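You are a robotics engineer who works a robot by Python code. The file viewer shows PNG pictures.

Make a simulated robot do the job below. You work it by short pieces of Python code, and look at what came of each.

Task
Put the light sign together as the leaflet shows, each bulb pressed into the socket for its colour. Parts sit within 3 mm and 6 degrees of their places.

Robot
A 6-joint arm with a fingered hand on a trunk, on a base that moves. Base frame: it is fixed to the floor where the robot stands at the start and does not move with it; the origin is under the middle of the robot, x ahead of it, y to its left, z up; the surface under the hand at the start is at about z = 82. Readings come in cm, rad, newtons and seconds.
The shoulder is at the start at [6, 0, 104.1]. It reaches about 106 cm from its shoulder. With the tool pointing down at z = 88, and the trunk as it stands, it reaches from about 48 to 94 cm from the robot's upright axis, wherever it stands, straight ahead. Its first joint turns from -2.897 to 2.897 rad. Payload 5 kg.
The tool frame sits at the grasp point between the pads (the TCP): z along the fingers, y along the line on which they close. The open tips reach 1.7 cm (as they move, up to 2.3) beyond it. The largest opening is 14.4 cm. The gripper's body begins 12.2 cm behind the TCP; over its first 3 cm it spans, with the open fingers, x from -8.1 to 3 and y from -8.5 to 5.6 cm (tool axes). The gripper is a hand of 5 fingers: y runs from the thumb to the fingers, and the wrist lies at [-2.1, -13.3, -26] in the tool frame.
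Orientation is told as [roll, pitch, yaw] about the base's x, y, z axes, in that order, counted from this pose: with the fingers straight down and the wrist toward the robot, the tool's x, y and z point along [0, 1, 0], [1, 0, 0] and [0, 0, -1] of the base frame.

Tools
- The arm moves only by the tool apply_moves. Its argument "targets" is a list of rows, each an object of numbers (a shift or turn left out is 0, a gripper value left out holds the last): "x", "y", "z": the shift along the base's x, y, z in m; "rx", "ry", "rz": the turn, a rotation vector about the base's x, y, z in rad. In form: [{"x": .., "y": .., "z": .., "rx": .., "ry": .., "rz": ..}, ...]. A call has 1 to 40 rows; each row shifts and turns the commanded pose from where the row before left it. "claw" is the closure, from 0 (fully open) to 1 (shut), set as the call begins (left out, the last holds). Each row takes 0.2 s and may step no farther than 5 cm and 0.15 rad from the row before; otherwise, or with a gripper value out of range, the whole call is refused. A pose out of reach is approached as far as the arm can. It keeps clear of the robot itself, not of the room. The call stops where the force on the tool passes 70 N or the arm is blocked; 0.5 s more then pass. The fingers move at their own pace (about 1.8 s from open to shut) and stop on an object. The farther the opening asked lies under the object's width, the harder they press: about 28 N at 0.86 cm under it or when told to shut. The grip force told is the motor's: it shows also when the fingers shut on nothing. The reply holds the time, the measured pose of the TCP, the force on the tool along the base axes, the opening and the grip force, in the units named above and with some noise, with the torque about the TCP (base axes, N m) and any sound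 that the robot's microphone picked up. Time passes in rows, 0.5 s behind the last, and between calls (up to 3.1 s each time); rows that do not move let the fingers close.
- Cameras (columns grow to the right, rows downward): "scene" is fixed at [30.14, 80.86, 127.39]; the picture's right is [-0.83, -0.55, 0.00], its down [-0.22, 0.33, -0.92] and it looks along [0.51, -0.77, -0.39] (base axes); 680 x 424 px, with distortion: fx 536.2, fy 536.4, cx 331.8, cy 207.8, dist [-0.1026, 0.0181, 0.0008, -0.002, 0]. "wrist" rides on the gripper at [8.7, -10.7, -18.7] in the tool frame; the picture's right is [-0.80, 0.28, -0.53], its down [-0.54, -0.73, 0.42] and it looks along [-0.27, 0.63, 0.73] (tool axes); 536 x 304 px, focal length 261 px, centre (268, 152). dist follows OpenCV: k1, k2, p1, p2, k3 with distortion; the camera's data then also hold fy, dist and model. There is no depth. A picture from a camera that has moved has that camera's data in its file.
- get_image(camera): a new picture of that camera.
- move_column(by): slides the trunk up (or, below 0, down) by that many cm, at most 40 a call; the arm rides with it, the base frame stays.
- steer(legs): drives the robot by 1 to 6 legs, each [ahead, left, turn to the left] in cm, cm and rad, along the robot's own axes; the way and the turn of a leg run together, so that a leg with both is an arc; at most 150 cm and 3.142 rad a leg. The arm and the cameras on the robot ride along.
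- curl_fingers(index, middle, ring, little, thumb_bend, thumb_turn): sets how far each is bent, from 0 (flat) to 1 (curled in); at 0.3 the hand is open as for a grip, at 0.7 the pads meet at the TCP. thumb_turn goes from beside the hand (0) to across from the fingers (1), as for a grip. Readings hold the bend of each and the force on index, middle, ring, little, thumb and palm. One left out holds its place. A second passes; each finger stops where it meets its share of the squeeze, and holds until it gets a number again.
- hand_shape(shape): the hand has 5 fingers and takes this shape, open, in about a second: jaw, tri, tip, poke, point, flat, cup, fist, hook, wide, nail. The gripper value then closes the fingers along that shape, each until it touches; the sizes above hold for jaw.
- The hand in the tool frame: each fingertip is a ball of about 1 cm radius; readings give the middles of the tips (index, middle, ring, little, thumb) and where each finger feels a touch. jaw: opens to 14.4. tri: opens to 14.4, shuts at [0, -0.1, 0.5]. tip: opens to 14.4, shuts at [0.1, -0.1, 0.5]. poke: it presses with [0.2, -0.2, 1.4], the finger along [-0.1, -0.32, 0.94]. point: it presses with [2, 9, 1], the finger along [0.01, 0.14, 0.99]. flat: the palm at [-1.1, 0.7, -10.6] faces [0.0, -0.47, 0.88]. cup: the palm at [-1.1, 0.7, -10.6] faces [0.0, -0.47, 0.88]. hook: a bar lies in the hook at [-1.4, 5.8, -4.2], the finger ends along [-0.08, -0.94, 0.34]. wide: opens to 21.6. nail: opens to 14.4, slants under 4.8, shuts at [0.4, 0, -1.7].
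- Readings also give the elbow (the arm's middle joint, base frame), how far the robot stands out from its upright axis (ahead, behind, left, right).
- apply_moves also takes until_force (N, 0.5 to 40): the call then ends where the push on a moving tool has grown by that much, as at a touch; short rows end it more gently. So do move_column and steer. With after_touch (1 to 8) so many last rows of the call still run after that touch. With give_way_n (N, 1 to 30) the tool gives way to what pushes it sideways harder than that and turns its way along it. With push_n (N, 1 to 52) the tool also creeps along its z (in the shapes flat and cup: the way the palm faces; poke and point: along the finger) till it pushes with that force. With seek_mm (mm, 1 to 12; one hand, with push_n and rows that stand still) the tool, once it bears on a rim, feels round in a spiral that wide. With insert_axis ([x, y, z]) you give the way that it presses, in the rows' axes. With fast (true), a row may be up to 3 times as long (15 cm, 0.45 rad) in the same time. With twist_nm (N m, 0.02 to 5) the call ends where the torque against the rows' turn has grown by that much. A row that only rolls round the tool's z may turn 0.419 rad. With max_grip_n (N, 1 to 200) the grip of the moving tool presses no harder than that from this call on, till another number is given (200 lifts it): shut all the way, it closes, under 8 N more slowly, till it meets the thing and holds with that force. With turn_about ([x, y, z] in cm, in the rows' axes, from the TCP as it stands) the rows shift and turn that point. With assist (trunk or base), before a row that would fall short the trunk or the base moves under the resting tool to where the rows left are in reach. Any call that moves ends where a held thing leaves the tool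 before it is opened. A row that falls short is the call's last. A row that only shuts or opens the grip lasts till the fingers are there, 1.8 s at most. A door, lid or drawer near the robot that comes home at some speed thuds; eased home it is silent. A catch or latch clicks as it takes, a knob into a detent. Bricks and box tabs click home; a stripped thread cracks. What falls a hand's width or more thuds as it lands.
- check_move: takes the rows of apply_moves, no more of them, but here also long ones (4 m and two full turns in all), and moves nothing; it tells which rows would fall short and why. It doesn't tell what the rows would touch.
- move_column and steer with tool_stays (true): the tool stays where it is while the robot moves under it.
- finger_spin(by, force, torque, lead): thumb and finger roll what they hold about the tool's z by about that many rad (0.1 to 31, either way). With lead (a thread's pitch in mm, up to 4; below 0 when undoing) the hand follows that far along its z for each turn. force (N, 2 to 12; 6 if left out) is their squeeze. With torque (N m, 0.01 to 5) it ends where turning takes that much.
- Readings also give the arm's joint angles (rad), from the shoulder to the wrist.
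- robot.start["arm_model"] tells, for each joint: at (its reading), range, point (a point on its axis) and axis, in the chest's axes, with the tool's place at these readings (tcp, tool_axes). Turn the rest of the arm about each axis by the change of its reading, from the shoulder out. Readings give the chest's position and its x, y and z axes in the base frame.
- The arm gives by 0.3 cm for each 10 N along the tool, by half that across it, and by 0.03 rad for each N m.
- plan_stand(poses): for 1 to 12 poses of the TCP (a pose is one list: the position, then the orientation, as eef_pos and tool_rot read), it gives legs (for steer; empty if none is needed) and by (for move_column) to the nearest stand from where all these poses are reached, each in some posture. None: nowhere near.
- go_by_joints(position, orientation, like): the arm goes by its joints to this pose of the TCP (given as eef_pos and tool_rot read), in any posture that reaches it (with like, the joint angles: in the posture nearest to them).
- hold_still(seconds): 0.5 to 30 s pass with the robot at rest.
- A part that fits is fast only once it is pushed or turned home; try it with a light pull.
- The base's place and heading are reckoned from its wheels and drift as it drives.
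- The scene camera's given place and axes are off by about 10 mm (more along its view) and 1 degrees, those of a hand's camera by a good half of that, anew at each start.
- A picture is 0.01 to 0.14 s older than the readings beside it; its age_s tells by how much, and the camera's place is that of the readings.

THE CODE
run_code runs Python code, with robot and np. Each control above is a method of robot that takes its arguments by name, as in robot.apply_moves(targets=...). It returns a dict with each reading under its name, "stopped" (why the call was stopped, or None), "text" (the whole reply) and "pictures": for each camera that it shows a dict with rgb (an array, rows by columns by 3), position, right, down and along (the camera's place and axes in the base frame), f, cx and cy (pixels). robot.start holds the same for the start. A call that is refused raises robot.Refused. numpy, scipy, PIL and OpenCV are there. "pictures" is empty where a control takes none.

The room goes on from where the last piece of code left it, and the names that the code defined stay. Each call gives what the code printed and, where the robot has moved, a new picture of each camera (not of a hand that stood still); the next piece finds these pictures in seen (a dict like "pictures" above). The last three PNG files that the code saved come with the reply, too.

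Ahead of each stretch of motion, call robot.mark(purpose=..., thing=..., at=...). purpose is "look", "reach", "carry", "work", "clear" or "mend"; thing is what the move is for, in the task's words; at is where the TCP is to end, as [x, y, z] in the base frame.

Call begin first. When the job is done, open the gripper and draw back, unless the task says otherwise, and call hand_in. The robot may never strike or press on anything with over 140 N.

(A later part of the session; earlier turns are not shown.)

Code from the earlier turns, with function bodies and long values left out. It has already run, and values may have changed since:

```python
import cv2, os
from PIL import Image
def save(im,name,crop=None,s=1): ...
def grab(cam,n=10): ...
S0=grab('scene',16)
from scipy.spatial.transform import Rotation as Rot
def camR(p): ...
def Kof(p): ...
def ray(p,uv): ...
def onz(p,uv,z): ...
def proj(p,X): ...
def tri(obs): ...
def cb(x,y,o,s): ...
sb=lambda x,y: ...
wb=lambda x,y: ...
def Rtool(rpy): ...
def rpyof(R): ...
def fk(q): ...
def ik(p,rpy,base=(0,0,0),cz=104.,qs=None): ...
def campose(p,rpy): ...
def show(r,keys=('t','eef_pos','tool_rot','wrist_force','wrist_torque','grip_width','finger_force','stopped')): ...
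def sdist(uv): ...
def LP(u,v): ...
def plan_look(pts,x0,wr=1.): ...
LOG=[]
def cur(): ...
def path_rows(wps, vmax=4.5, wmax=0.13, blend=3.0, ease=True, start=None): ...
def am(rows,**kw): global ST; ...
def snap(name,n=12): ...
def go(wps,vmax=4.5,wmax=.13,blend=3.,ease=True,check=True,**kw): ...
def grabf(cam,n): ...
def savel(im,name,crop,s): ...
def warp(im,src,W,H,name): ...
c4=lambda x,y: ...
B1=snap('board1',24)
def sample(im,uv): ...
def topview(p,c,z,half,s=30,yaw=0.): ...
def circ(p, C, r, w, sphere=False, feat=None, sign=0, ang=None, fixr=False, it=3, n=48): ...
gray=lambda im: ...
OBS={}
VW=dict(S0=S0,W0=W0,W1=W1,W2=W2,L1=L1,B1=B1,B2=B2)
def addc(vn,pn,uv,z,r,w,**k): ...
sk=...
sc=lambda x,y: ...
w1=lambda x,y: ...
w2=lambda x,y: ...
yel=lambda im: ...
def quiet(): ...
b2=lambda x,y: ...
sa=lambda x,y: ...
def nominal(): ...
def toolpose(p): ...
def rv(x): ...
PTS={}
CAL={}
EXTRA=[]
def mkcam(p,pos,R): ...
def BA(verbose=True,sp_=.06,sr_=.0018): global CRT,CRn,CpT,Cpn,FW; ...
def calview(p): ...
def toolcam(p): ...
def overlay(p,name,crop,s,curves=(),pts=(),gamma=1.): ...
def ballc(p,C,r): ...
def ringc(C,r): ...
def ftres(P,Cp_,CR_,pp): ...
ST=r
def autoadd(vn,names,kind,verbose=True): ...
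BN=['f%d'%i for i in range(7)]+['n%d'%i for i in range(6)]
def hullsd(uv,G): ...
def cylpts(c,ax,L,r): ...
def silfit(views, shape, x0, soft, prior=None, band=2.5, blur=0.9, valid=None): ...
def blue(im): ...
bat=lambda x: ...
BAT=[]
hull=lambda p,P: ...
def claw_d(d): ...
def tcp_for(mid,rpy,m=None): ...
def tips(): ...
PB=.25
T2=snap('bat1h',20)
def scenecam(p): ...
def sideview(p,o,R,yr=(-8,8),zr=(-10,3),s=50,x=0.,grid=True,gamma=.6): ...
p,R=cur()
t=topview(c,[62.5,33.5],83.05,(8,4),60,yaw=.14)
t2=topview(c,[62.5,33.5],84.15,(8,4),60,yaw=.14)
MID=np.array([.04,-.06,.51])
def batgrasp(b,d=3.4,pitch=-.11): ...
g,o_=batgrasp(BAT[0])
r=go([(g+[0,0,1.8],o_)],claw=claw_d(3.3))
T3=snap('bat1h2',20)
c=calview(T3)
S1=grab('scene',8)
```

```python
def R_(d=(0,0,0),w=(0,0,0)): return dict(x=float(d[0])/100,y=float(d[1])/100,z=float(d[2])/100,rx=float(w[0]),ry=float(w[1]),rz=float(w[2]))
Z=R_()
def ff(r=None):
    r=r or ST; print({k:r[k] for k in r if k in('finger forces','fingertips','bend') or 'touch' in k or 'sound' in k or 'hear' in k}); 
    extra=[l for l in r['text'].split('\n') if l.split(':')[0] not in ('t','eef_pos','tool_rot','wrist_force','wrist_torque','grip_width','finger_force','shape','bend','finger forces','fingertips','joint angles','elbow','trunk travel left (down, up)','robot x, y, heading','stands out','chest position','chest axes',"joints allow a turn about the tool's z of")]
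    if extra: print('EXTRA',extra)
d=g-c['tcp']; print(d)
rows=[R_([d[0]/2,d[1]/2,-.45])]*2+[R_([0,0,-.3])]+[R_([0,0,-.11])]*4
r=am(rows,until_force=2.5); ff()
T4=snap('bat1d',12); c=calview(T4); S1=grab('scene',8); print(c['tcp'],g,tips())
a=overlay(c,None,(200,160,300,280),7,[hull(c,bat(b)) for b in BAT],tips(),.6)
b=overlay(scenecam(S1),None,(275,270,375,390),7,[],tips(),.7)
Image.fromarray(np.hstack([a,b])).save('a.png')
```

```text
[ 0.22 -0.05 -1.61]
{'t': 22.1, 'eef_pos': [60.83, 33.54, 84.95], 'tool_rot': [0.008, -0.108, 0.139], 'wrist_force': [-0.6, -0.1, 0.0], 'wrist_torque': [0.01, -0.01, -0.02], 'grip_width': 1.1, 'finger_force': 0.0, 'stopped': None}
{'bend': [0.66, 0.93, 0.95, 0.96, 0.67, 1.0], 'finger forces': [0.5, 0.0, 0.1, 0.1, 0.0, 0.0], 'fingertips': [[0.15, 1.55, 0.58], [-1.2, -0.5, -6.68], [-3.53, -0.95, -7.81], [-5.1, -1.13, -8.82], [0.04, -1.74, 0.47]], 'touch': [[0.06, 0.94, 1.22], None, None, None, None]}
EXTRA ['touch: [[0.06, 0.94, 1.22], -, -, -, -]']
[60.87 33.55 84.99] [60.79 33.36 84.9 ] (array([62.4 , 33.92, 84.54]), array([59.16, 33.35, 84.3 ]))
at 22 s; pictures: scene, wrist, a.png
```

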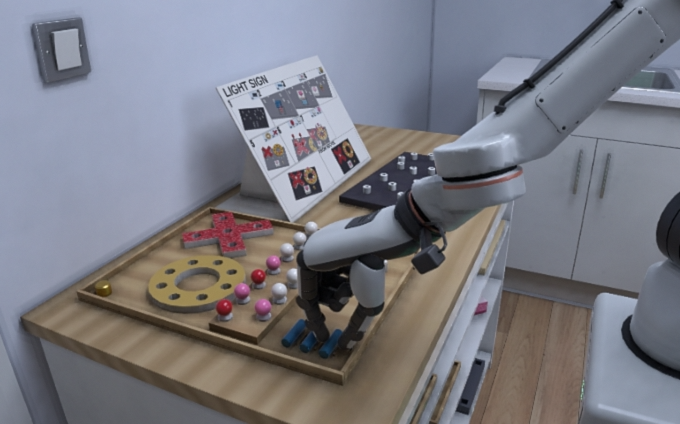

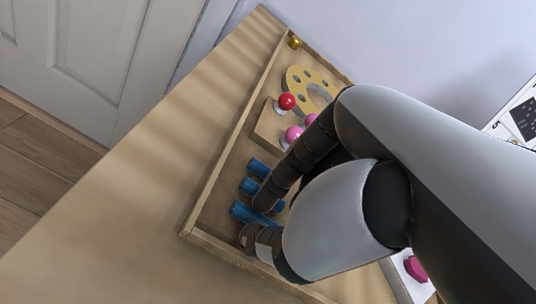

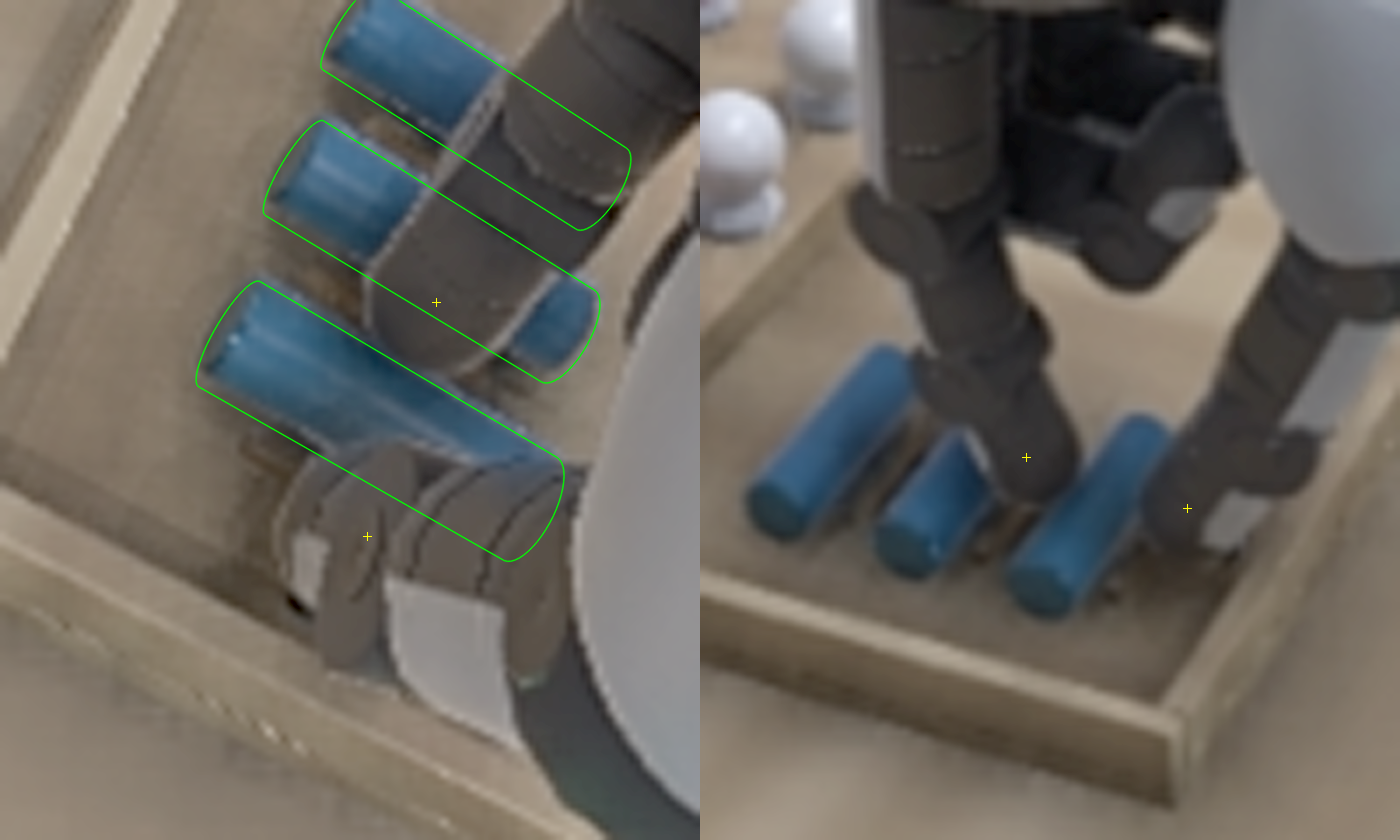

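```python
r=am([R_([0,-.05,-.12]),Z,Z,Z],claw=1.0,max_grip_n=6); ff()
robot.mark(purpose='carry',thing='first battery',at=[69,-25.5,86])
r=am([R_([0,0,.4]),R_([0,0,.8]),R_([0,0,1.2]),R_([0,0,1.0])]); ff()
T5=snap('bat1l',12); c=calview(T5); S1=grab('scene',8)
a=overlay(c,None,(200,160,300,280),7,[hull(c,bat(b)) for b in BAT[1:]],tips(),.6)
b=overlay(scenecam(S1),None,(275,250,375,370),7,[],tips(),.7)
Image.fromarray(np.hstack([a,b])).save('a.png')
```

```text
{'t': 23.3, 'eef_pos': [60.79, 33.36, 84.83], 'tool_rot': [0.008, -0.11, 0.139], 'wrist_force': [1.0, 0.0, 2.2], 'wrist_torque': [0.01, -0.05, 0.01], 'grip_width': 0.57, 'finger_force': 5.2, 'stopped': None}
{'bend': [0.67, 0.97, 0.98, 1.0, 0.71, 1.0], 'finger forces': [4.1, 0.0, 0.1, 0.0, 2.9, 0.1], 'fingertips': [[0.16, 1.35, 0.47], [-1.19, -0.55, -7.5], [-3.51, -1.05, -8.48], [-5.06, -0.99, -9.43], [-0.02, -1.01, 0.41]], 'touch': [[0.16, 0.88, 1.13], None, None, None, [0.03, -0.2, 1.0]]}
EXTRA ['mean force: [0.88, -0.03, 2.56]', 'touch: [[0.16, 0.88, 1.13], -, -, -, [0.03, -0.2, 1.0]]']
{'t': 24.4, 'eef_pos': [60.85, 33.4, 85.99], 'tool_rot': [0.007, -0.109, 0.137], 'wrist_force': [-0.4, -0.4, 0.2], 'wrist_torque': [0.07, 0.01, 0.02], 'grip_width': 0.02, 'finger_force': 0.0, 'stopped': 'stopped in row 4: the held thing left the tool; the commanded pose is now the measured one'}
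{'bend': [0.68, 0.93, 0.95, 0.96, 0.7, 1.0], 'finger forces': [0.1, 0.0, 0.0, 0.0, 0.0, 0.0], 'fingertips': [[0.25, 1.13, 0.56], [-1.26, -0.63, -6.69], [-3.58, -1.07, -7.8], [-5.07, -1.21, -8.76], [0.0, -0.85, 0.38]]}
EXTRA ['stopped in row 4: the held thing left the tool; the commanded pose is now the measured one']
at 24 s; pictures: scene, wrist, a.png
```

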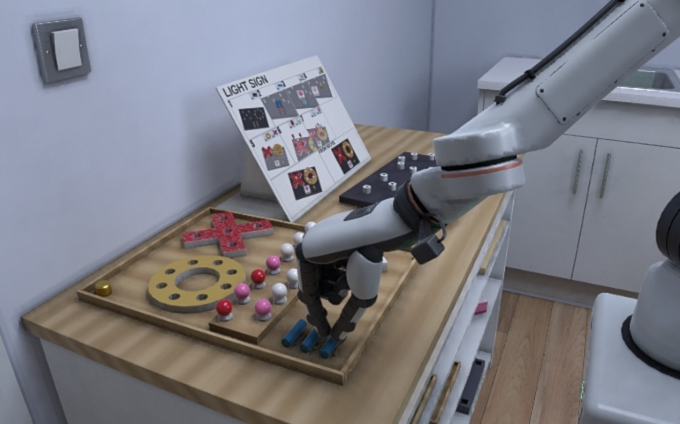

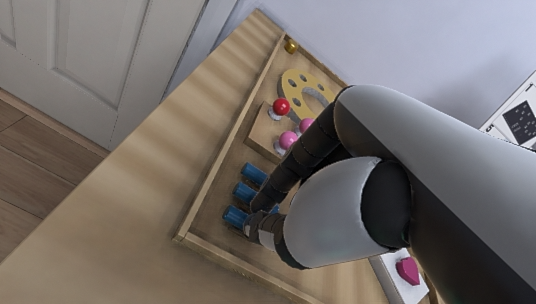

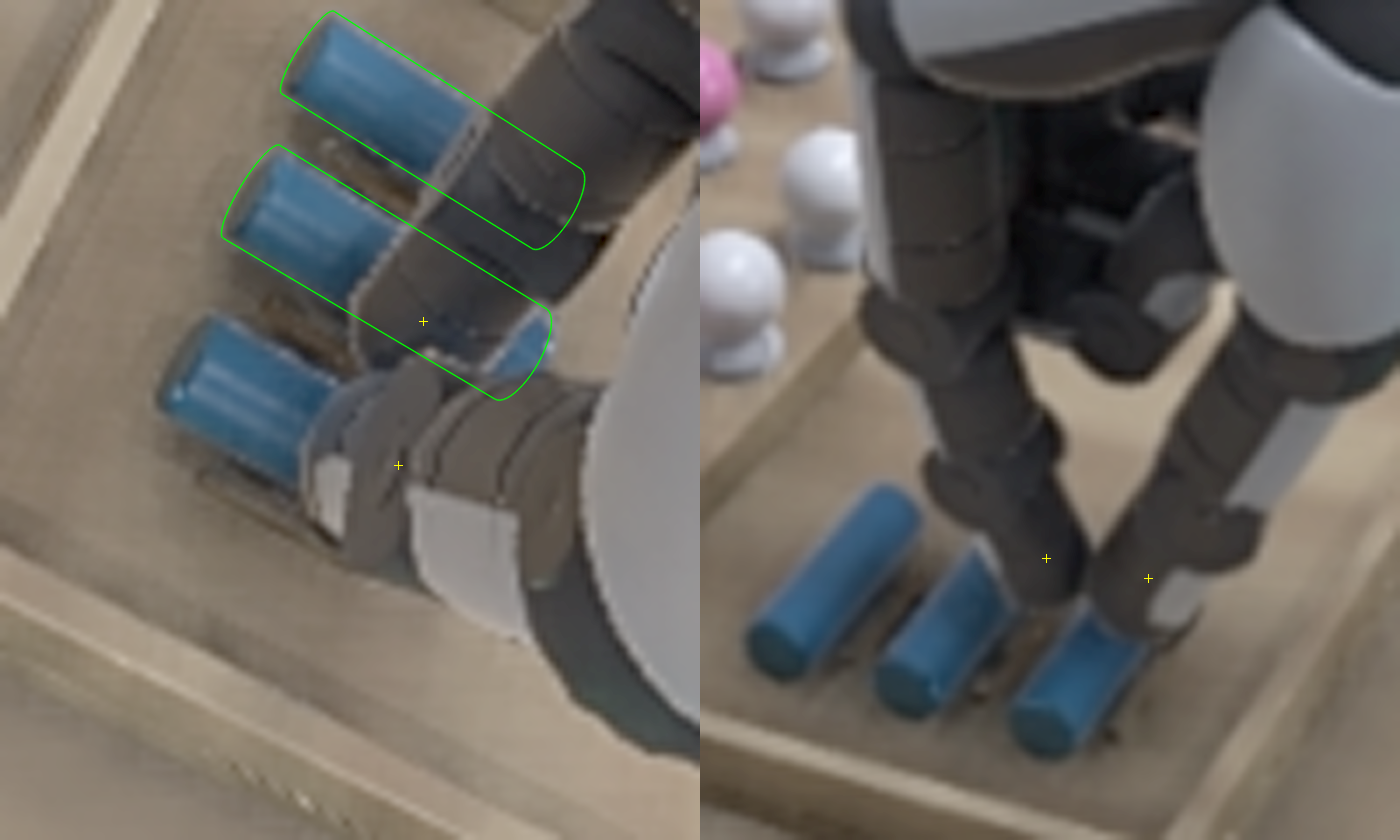

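```python
COL=dict(f0='r',f1='p',f2='r',f3='p',f4='w',f5='w',f6='w',n0='p',n1='w',n2='w',n3='p',n4='r',n5='r')
def ballfit(p,C,col,ang=None,r=1.1,w=.22,fixr=True):
    if col=='r': ft=lambda im:(im[...,0]-1.35*im[...,1]); a=np.linspace(0,2*np.pi,48,endpoint=False)
    elif col=='p': ft=lambda im:(im[...,0]+im[...,2]-2*im[...,1]); a=np.linspace(0,2*np.pi,48,endpoint=False)
    else: ft=lambda im:(im[...,2]); a=np.linspace(-2.0,2.0,40)
    return circ(p,C,r,w,sphere=True,feat=ft,sign=-1,ang=a if ang is None else ang,fixr=fixr)
def addballs(vn,names,verbose=True):
    p=CAL[vn] if vn in CAL else calview(VW[vn])
    for n in names:
        uv=proj(p,PTS[n]);C,r,e=ballfit(p,PTS[n],COL[n],fixr=False);OBS[vn,n]=proj(p,C)
        if verbose: print(vn,n,COL[n],np.round(OBS[vn,n]-uv,2),round(r,2),round(e,3),end=' | ')
for v in ('S0','W0','W1','W2','B2','T1'): addballs(v,[n for n in BN if (v,n) in OBS],v in('T1','W2'))
VW.update(T2=T2,T3=T3,T4=T4,T5=T5)
print()
for v,hs in dict(T2=['h0','h1','h2','h7'],T3=['h0','h1','h7','h2'],T4=['h0','h1','h7'],T5=['h0','h1','h7','h2']).items():
    autoadd(v,hs,'hole'); addballs(v,['f0']); print()
o=BA()
for n in ('XC','OE','h1','f0','n0','n5','bSW'): print(n,PTS[n],end='; ')
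for i in (1,2):
    x,e=silfit([CAL[v] for v in ('S0','W0','W1','W2')],bat,BAT[i],blue); print(np.round(x,3).tolist(),e)
```

```text
W2 f0 r [-0.17  0.1 ] 1.09 0.036 | W2 f1 p [-0.25  0.58] 1.11 0.045 | W2 f2 r [-0.04  0.01] 1.06 0.026 | W2 f3 p [-0.23  0.28] 1.08 0.031 | W2 f4 w [-0.08  0.  ] 1.1 0.016 | W2 n0 p [-0.16 -0.35] 1.11 0.026 | W2 n1 w [-0.39  0.29] 1.17 0.021 | W2 n2 w [-0.41  0.13] 1.18 0.011 | W2 n3 p [-0.39 -0.01] 1.1 0.031 | T1 f0 r [0.33 0.27] 1.11 0.018 | T1 f1 p [-0.57  0.6 ] 1.11 0.017 | T1 f2 r [0.25 0.31] 1.11 0.023 | T1 f3 p [-0.42  0.11] 1.11 0.02 | T1 f4 w [-0.17  0.02] 1.14 0.011 | T1 f5 w [-0.3   0.14] 1.16 0.011 | T1 f6 w [0.14 0.12] 1.13 0.023 | T1 n0 p [-0.12 -0.65] 1.12 0.022 | T1 n1 w [-0.37  0.41] 1.16 0.011 | T1 n2 w [-0.09  0.36] 1.16 0.011 | T1 n3 p [-0.44  0.03] 1.12 0.022 | T1 n4 r [0.26 0.34] 1.1 0.022 | T1 n5 r [-0.33  0.11] 1.1 0.02 | 
T2 h0 [1.28 0.13] [87.12 37.41 84.02] 0.84 0.031
T2 h1 [ 0.91 -0.04] [91.25 36.37 84.02] 0.81 0.037
T2 h2 [ 1.02 -0.23] [93.46 32.67 84.02] 0.8 0.029
T2 h7 [1.42 0.1 ] [83.44 35.21 84.02] 0.85 0.027
T2 f0 r [ 1.05 -0.27] 1.09 0.013 | 
T3 h0 [0.12 0.98] [86.75 37.45 84.02] 0.82 0.043
T3 h1 [-0.19  0.56] [90.9  36.45 84.02] 0.83 0.036
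T3 h7 [0.11 1.13] [83.05 35.27 84.02] 0.81 0.031
T3 h2 [-0.35  0.51] [92.99 32.81 84.02] 0.84 0.045
T3 f0 r [-0.38  1.1 ] 1.11 0.022 | 
T4 h0 [ 0.24 -0.49] [87.16 37.57 84.02] 0.84 0.037
T4 h1 [ 0.01 -0.28] [91.2  36.5  84.02] 0.81 0.043
T4 h7 [ 0.37 -0.56] [83.5  35.37 84.02] 0.81 0.039
T4 f0 r [ 0.04 -0.34] 1.11 0.026 | 
T5 h0 [0.82 0.74] [86.97 37.38 84.02] 0.83 0.036
T5 h1 [0.48 0.47] [91.1  36.36 84.02] 0.82 0.03
T5 h7 [0.62 0.84] [83.22 35.23 84.02] 0.81 0.037
T5 h2 [0.24 0.43] [93.19 32.71 84.02] 0.82 0.055
T5 f0 r [0.35 0.85] 1.1 0.019 | 
mount [-0.25  0.57 -0.42] [-9.93  3.58 -2.32] pp -0.2164237676339866 sd [0.07 0.07 0.09] [1.98 1.6  1.79] 0.38859216885112824
S0 49 rms 0.14 [-0.72  0.09  1.69] [ 27.99  -4.32 -11.91]
W0 25 rms 0.14 [-0.12 -0.14 -0.  ] [-1.3  -1.01 -4.63]
W1 19 rms 0.13 [-0.01 -0.02  0.  ] [-0.82 -0.29 -0.21]
W2 16 rms 0.10 [ 0.01 -0.04  0.  ] [-1.07 -0.03 -1.37]
L1 6 rms 0.11 [ 0.02  0.   -0.  ] [-0.19 -0.03  0.31]
B1 20 rms 0.07 [ 0.04  0.03 -0.  ] [ 0.34 -0.29  0.27]
B2 13 rms 0.11 [-0.05 -0.02  0.01] [ 0.84  0.56 -1.12]
T1 26 rms 0.09 [ 0.02 -0.04 -0.  ] [ 1.55 -0.02  0.67]
T2 5 rms 0.08 [-0.04  0.04 -0.04] [0.38 0.7  0.76]
T3 5 rms 0.13 [0.05 0.03 0.07] [ 0.25 -0.71 -0.26]
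T4 4 rms 0.11 [-0.04 -0.05 -0.05] [-0.15  0.38 -1.04]
T5 5 rms 0.10 [0.01 0.06 0.01] [-0.02  0.06  0.78]
XC [ 77.85 -16.81  85.45]; OE [ 78.39 -39.32  85.45]; h1 [91.19 36.39 83.97]; f0 [76.72 37.14 85.66]; n0 [72.1  34.22 85.68]; n5 [75.12 11.95 85.67]; bSW [61.94 -8.8  83.91]; [63.939, 33.86, 83.457, 0.139, 4.748, 0.755] 0.0933005405956255
[66.688, 34.237, 83.452, 0.143, 4.75, 0.737] 0.0932619978714092
at 24 s; pictures: none, as the robot has not moved
```

```python
for i in (0,1,2): BAT[i]=silfit([CAL[v] for v in ('S0','W0','W1','W2')],bat,BAT[i],blue)[0]
def notdark(k,p,G):
    im=p['rgb'].astype(np.float32); ch=(im.max(2)-im.min(2))/(im.sum(2)+1)
    m=((ch<.035)&(blue(im)<.45)).astype(np.uint8); m=cv2.morphologyEx(m,cv2.MORPH_OPEN,np.ones((4,4),np.uint8)); m=cv2.dilate(m,np.ones((5,5),np.uint8))
    return m[G[:,1],G[:,0]]==0
b0=BAT[0].copy()
x,e=silfit([CAL['T5'],scenecam(S1)],bat,b0,blue,prior=lambda x:(x-b0)[[2,4,5]]*100,valid=notdark); print(b0,x,e); BAT[0]=x
for st,t in ((T4['st'],CAL['T4']),):
    R=t['Rt'];p=t['position']-R@CpT
    print('tcp',p,'contact',p+R@np.array(st['touch'][0]),'ball',p+R@np.array(st['fingertips'][0]))
st=LOG[-2];R=Rtool(st['tool_rot']);p=np.array(st['eef_pos'])
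u=np.array([np.cos(.14),np.sin(.14),0])
for k in (0,4):
    for nm,q in (('contact',st['touch'][k]),('ball',st['fingertips'][k])):
        v=p+R@np.array(q)-x[:3];print(k,nm,round(v@u,2),round(v[2],2),round(np.hypot(v@u,v[2]),2))
a=overlay(CAL['T5'],None,(200,160,300,280),7,[hull(CAL['T5'],bat(b)) for b in BAT],tips(),.6)
sc_=scenecam(S1);b=overlay(sc_,None,(275,260,375,380),7,[hull(sc_,bat(b)) for b in BAT]+[ballc(sc_,t,r) for t,r in zip(tips(),(.92,1.05))],tips(),.7)
Image.fromarray(np.hstack([a,b])).save('a.png')
```

```text
[61.17 33.48 83.47  0.14  4.78  0.75] [61.05 33.36 83.47  0.08  4.78  0.71] 0.3132623269669418
tcp [60.83 33.53 84.92] contact [61.87 33.75 83.81] ball [62.39 33.91 84.51]
0 contact 0.74 0.34 0.81
0 ball 1.13 1.04 1.54
4 contact -0.35 0.34 0.49
4 ball -1.22 0.84 1.48
at 24 s; pictures: a.png
```

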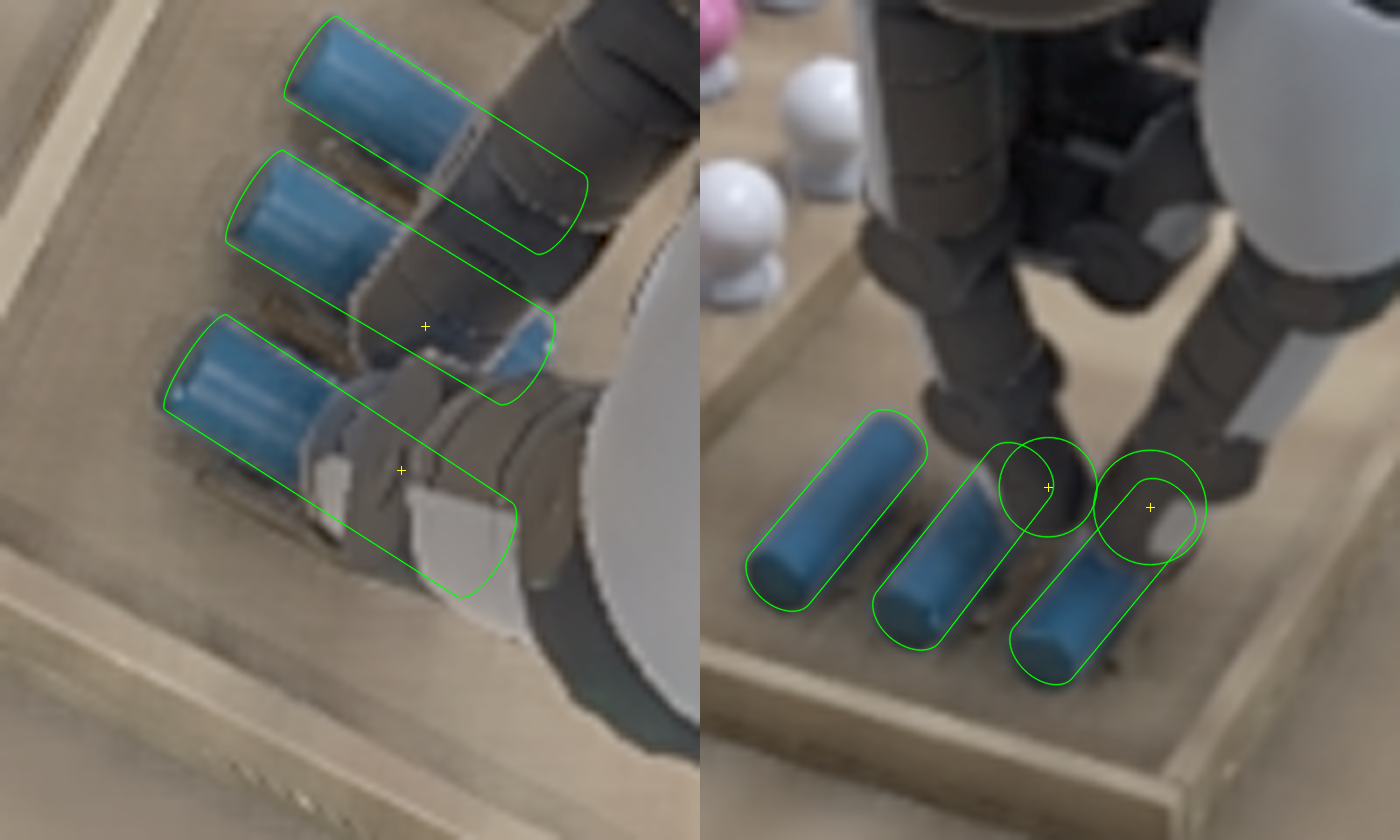

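```python
BAT[0]=np.array([61.1,33.45,83.42,.13,4.78,.72])
mid=(BAT[0][:3]+BAT[1][:3])/2; mid[2]=83.42+.68
rp=[0,-.13,.14]
g=tcp_for(mid+[0,-.05,0]-Rtool(rp)[:,1]*3.3/2,rp); p=CAL['T5']['position']-CAL['T5']['Rt']@CpT; d=g-p; print(g,p,d)
robot.mark(purpose='mend',thing='first battery',at=g.tolist())
w=Rot.from_matrix(Rtool(rp)@cur()[1].T).as_rotvec()
rows=[R_([d[0]/2,d[1]/2,-.1],w/2),R_([d[0]/2,d[1]/2,-.3],w/2),R_([0,0,d[2]+.4+.5])]+[R_([0,0,-.1])]*8
r=am(rows,until_force=2.5,claw=claw_d(3.3)); ff(); print(tips())
```

```text
[60.9  33.34 84.4 ] [60.85 33.42 85.99] [ 0.05 -0.09 -1.59]
{'t': 26.6, 'eef_pos': [60.92, 33.43, 84.63], 'tool_rot': [-0.001, -0.127, 0.143], 'wrist_force': [-0.2, -0.5, 2.4], 'wrist_torque': [0.01, 0.07, -0.02], 'grip_width': 1.13, 'finger_force': 0.1, 'stopped': "stopped in row 8: the force on the tool changed by as much as was asked; the commanded pose now lies on the row's line, as far along as the tool got"}
{'bend': [0.66, 0.93, 0.95, 0.96, 0.67, 1.0], 'finger forces': [0.2, 0.0, 0.0, 0.0, 2.1, 0.0], 'fingertips': [[0.08, 1.63, 0.64], [-1.39, -0.52, -6.69], [-3.58, -1.07, -7.8], [-5.07, -1.21, -8.76], [0.06, -1.67, 0.34]], 'touch': [None, None, None, None, [0.49, -2.24, 1.91]]}
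EXTRA ['touch: [-, -, -, -, [0.49, -2.24, 1.91]]', "stopped in row 8: the force on the tool changed by as much as was asked; the commanded pose now lies on the row's line, as far along as the tool got"]
(array([62.59, 33.75, 84.2 ]), array([59.31, 33.26, 84.08]))
at 27 s; pictures: scene, wrist
```

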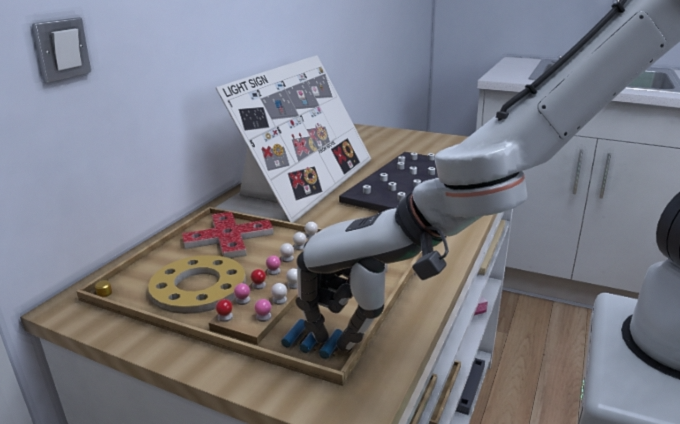

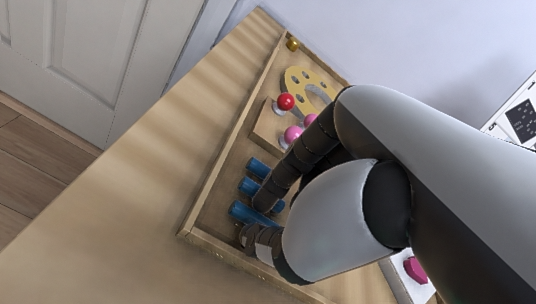

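```python
p,R=cur(); nail=R@np.array([0,-2.24,1.85]); axp=np.array([-np.sin(.14),np.cos(.14),0])
r=am([R_([0,0,.015],axp*.025)]*3+[Z],turn_about=nail.tolist()); ff(); print(tips())
r=am([Z]*4,claw=1.0,max_grip_n=5); ff(); print(tips())
```

```text
{'t': 27.8, 'eef_pos': [60.97, 33.56, 84.53], 'tool_rot': [0.002, -0.059, 0.142], 'wrist_force': [-1.4, 0.8, 3.5], 'wrist_torque': [0.01, -0.06, -0.01], 'grip_width': 1.06, 'finger_force': 0.0, 'stopped': None}
{'bend': [0.67, 0.93, 0.95, 0.96, 0.67, 1.0], 'finger forces': [3.8, 0.0, 0.0, 0.0, 0.1, 0.0], 'fingertips': [[0.11, 1.39, 0.67], [-1.39, -0.52, -6.69], [-3.58, -1.07, -7.8], [-5.07, -1.21, -8.76], [0.06, -1.67, 0.34]], 'touch': [[0.52, 1.63, 1.48], None, None, None, None]}
EXTRA ['touch: [[0.52, 1.63, 1.48], -, -, -, -]']
(array([62.37, 33.87, 83.94]), array([59.33, 33.39, 84.09]))
{'t': 29.1, 'eef_pos': [61.03, 33.38, 84.49], 'tool_rot': [0.004, -0.057, 0.14], 'wrist_force': [0.1, -0.3, 2.6], 'wrist_torque': [0.03, 0.02, -0.06], 'grip_width': 0.9, 'finger_force': 5.2, 'stopped': None}
{'bend': [0.68, 0.98, 1.0, 1.0, 0.68, 1.0], 'finger forces': [5.0, 0.1, 0.0, 0.0, 4.3, 0.1], 'fingertips': [[0.19, 1.25, 0.51], [-1.26, -0.47, -7.83], [-3.52, -0.96, -8.89], [-5.2, -1.04, -9.73], [0.03, -1.42, 0.34]], 'touch': [[0.2, 0.6, 0.78], None, None, None, [-0.05, -0.6, 0.88]]}
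EXTRA ['mean force: [-0.83, 0.27, 3.09]', 'touch: [[0.2, 0.6, 0.78], -, -, -, [-0.05, -0.6, 0.88]]']
(array([62.27, 33.75, 84.05]), array([59.64, 33.22, 84.07]))
at 29 s; pictures: scene, wrist
```

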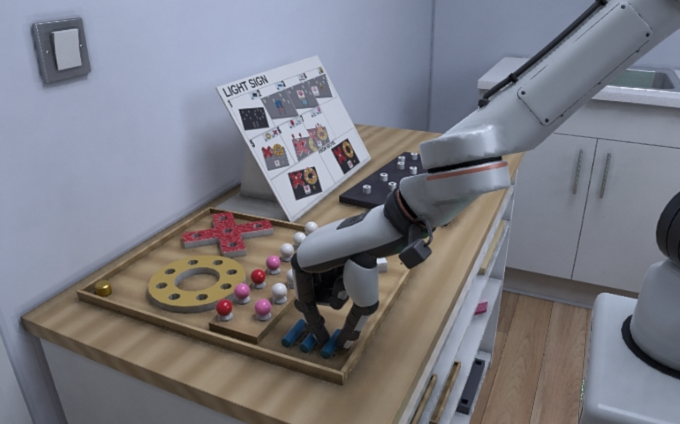

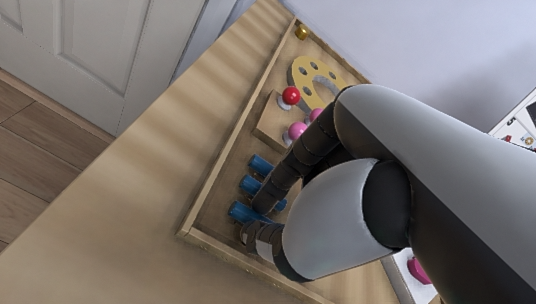

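```python
robot.mark(purpose='carry',thing='first battery',at=[69,-25.5,86])
r=am([R_([0,0,.4]),R_([0,0,.8]),R_([0,0,1.2]),R_([0,0,1.2])]); ff()
T6=snap('bat1l2',12); c=calview(T6); S1=grab('scene',8)
a=overlay(c,None,(200,160,300,280),7,[hull(c,bat(b)) for b in BAT[1:]],tips(),.6)
b=overlay(scenecam(S1),None,(275,250,375,370),7,[],tips(),.7)
Image.fromarray(np.hstack([a,b])).save('a.png')
```

```text
{'t': 30.3, 'eef_pos': [61.08, 33.35, 88.07], 'tool_rot': [0.002, -0.057, 0.142], 'wrist_force': [0.1, -0.3, -0.9], 'wrist_torque': [0.02, -0.02, -0.03], 'grip_width': 0.88, 'finger_force': 5.1, 'stopped': None}
{'bend': [0.68, 0.99, 1.0, 1.0, 0.68, 1.0], 'finger forces': [3.1, 0.0, 0.0, 0.0, 3.2, 0.1], 'fingertips': [[0.19, 1.25, 0.51], [-1.13, -0.41, -8.17], [-3.69, -0.73, -8.99], [-5.13, -0.92, -9.74], [0.03, -1.42, 0.34]], 'touch': [[0.09, 0.64, 0.86], None, None, None, [0.03, -0.62, 0.91]]}
EXTRA ['touch: [[0.09, 0.64, 0.86], -, -, -, [0.03, -0.62, 0.91]]']
at 30 s; pictures: scene, wrist, a.png
```

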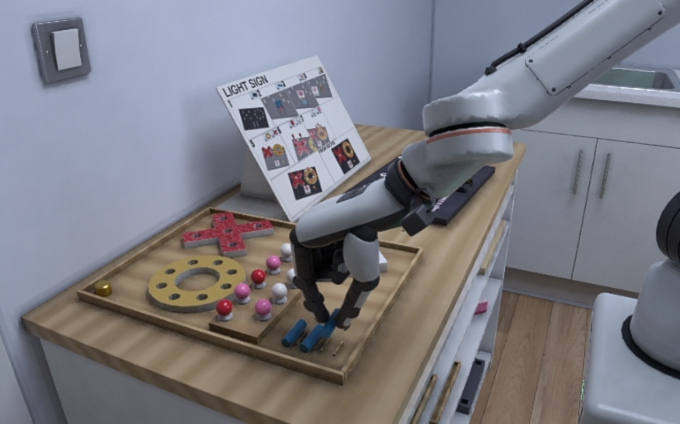

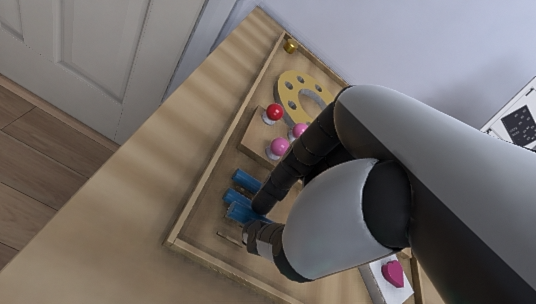

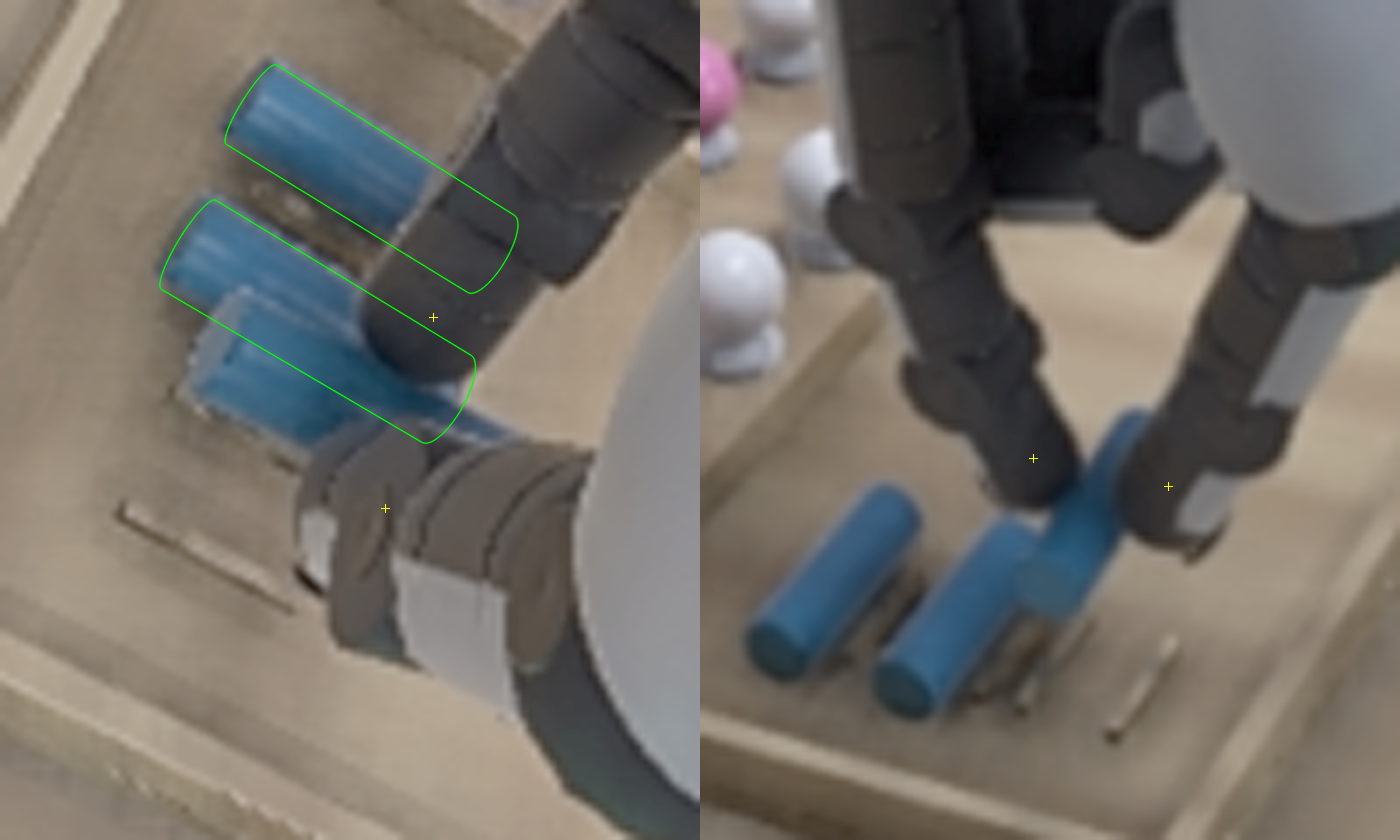

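```python
SK=list(sk)
v=PTS['XNE']+PTS['XSE']-PTS['XNW']-PTS['XSW']; v2=PTS['OE']-PTS['XC']; print(np.arctan2(v[0],-v[1]),np.arctan2(v2[0],-v2[1]))
BY=float(np.arctan2(v2[0],-v2[1])); RB=Rot.from_euler('z',BY).as_matrix()
for n in SK+['bNW','bSW','bSE','bNE']: print(n,RB.T@(PTS[n]-PTS['XC']),end='; ')
print(CAL['B1']['position'])
def gridtop(p,c,z,half,s,yaw,gamma=.55):
    t=topview(p,c,z,half,s,yaw);t=(255*(t/255.)**gamma).astype(np.uint8);h,w=t.shape[:2]
    for i in range(-10,11):
        for j in range(-10,11): cv2.circle(t,(int(w/2+j*s),int(h/2+i*s)),2 if i*j==0 else 1,(0,255,0),-1)
    return t
hc=PTS['XC']+RB@[-11.8,-8.65,0]
B1['rgb']=B1['rgb']
Image.fromarray(np.hstack([gridtop(CAL['B1'],hc,z,(4,4),80,BY) for z in (84.5,85.1)])).save('a.png')
save((255*(S0['rgb']/255.)**.55).astype(np.uint8),'b.png',(432,160,482,200),24)
```

```text
0.023469887537628336 0.023922302300882676
XNW [ 4.09  4.1  -0.  ]; XNE [ 4.09 -4.08 -0.  ]; XC [0. 0. 0.]; XSW [-4.09  4.09  0.  ]; XSE [-4.09 -4.1   0.  ]; ONW [  3.94 -12.99   0.  ]; ON [  5.57 -16.92  -0.  ]; ONE [  3.93 -20.89   0.  ]; OE [  0.   -22.52   0.  ]; OSE [ -3.96 -20.9    0.  ]; OS [ -5.59 -16.95   0.  ]; OSW [ -3.94 -13.01   0.  ]; OW [  0.01 -11.37   0.  ]; bNW [ 8.5   8.4  -1.54]; bSW [-15.72   8.39  -1.54]; bSE [-15.72 -25.38  -1.54]; bNE [  8.54 -25.37  -1.54]; [ 66.03 -21.49 122.69]
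at 30 s; pictures: a.png, b.png
```

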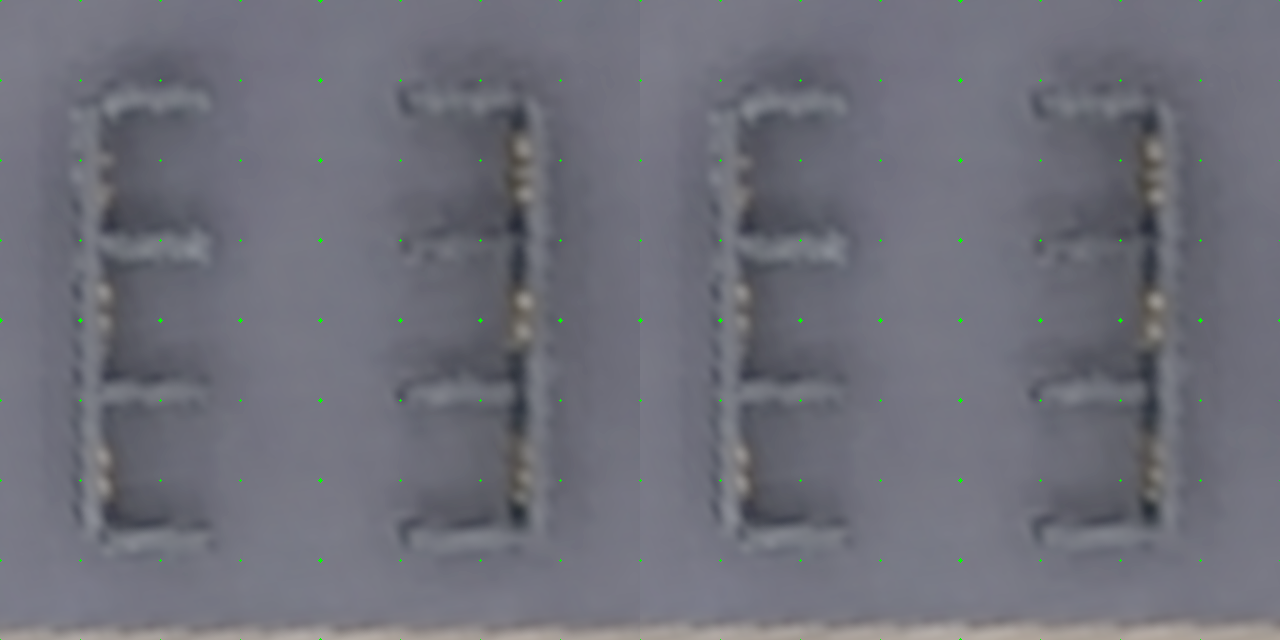

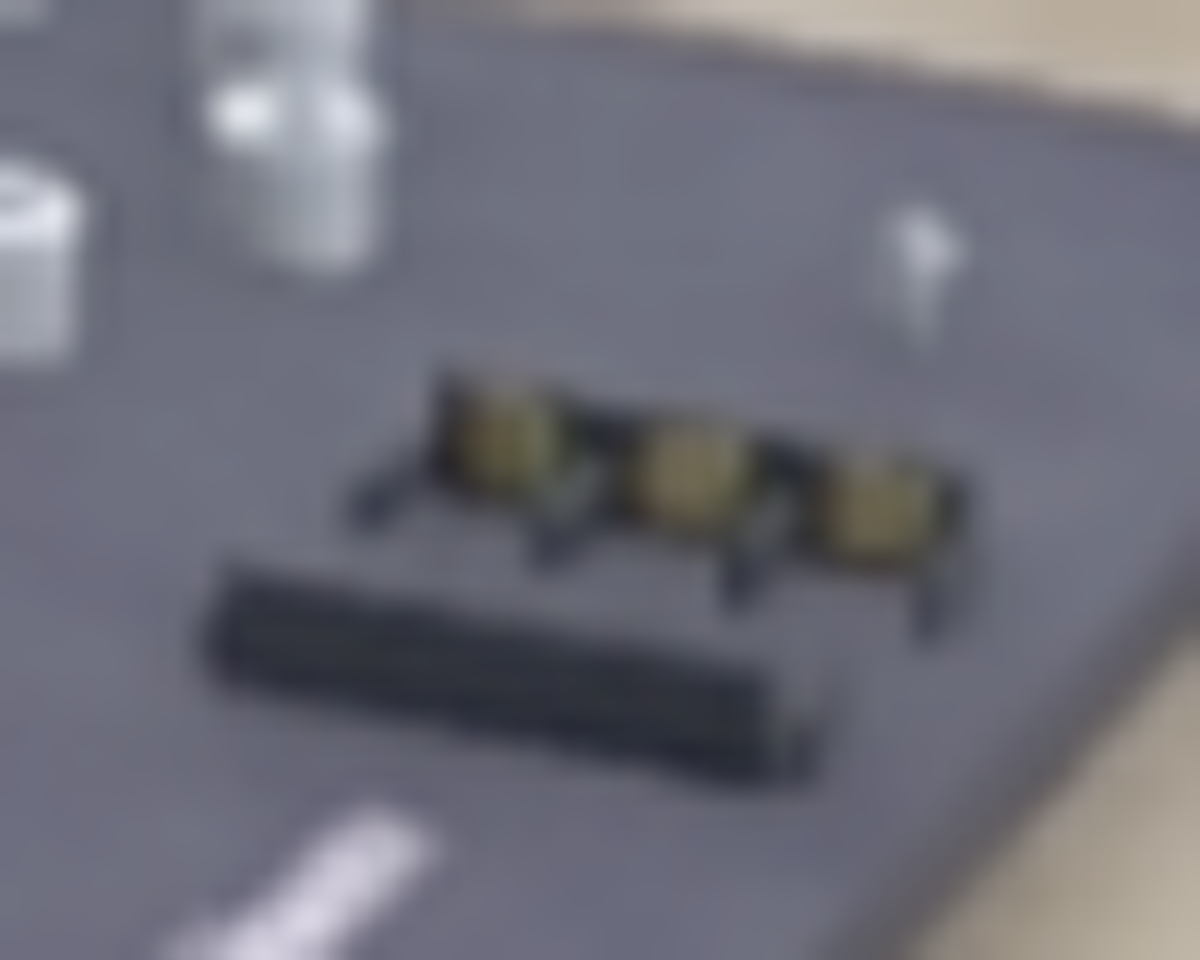

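```python
def scaleres(P,Cp_,CR_,pp):
    r=np.mean([np.linalg.norm(P[a]-P[b]) for a,b in (('ON','OS'),('OE','OW'),('ONW','OSE'),('ONE','OSW'))])/2
    return [(r-5.6)/.01]
EXTRA[:]=[ftres,scaleres]
o=BA(False)
for n in ('XC','OE','h1','f0','n0','n5','bSW'): print(n,PTS[n],end='; ')
for i in (1,2): BAT[i]=silfit([CAL[v] for v in ('S0','W0','W1','W2')],bat,BAT[i],blue)[0]
print(BAT[1:])
def bf(x,y,z=0.): return PTS['XC']+RB@np.array([x,y,z])
HX,HY,ZB=-11.81,-8.51,-1.55
def slot(k): return bf(HX+1.825*k,HY,ZB+.72)
inb=np.array([.05,.02,1.25]); rp=[0,-.06,BY]
tg=tcp_for(slot(1)+[0,0,2.2],rp,inb); print(tg)
robot.mark(purpose='carry',thing='first battery',at=(tg-[0,0,2.2]).tolist())
r=go([([62,26,90.5],None),(tg+[-.5,6,2.5],rp),(tg,rp)],blend=5); ff()
H1=snap('hold1',20); c=calview(H1); S1=grab('scene',12)
def holder_curves():
    cs=[]
    for s in (1,-1):
        cs.append(np.array([bf(HX+a,HY+s*b,ZB+1.1) for a,b in ((2.85,2.63),(2.85,2.88),(-2.85,2.88),(-2.85,2.63),(2.85,2.63))]))
        for k in (-1.5,-.5,.5,1.5): cs.append(np.array([bf(HX+1.825*k,HY+s*b,ZB+.55) for b in (2.63,1.22)]))
    return cs
overlay(c,'a.png',(130,90,330,290),6,holder_curves()+[ringc(PTS[n],.4) for n in SK[:5]],tips(),.6)
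```

```text
mount [-0.26  0.57 -0.41] [-10.14   3.44  -2.09] pp -0.1926815533829729 sd [0.07 0.07 0.09] [1.96 1.59 1.77] 0.38643259823001064
XC [ 77.88 -16.83  85.41]; OE [ 78.42 -39.38  85.4 ]; h1 [91.21 36.38 83.96]; f0 [76.74 37.14 85.65]; n0 [72.12 34.22 85.67]; n5 [75.13 11.95 85.66]; bSW [61.95 -8.8  83.88]; [array([63.95, 33.86, 83.43,  0.14,  4.75,  0.75]), array([66.7 , 34.23, 83.43,  0.14,  4.75,  0.74])]
[ 68.01 -25.62  88.02]
{'t': 31.6, 'eef_pos': [62.46, 23.24, 90.45], 'tool_rot': [0.008, -0.062, 0.139], 'wrist_force': [0.1, -0.1, -0.1], 'wrist_torque': [-0.01, 0.01, -0.01], 'grip_width': 0.0, 'finger_force': 3.7, 'stopped': 'stopped in row 5: the held thing left the tool; the commanded pose is now the measured one'}
{'bend': [0.68, 0.93, 0.95, 0.96, 0.7, 1.0], 'finger forces': [0.0, 0.0, 0.1, 0.0, 0.0, 0.0], 'fingertips': [[0.19, 1.03, 0.56], [-1.17, -0.49, -6.68], [-3.62, -1.0, -7.94], [-5.06, -1.21, -8.82], [0.09, -0.99, 0.46]]}
EXTRA ['stopped in row 5: the held thing left the tool; the commanded pose is now the measured one']
at 32 s; pictures: scene, wrist, a.png
```

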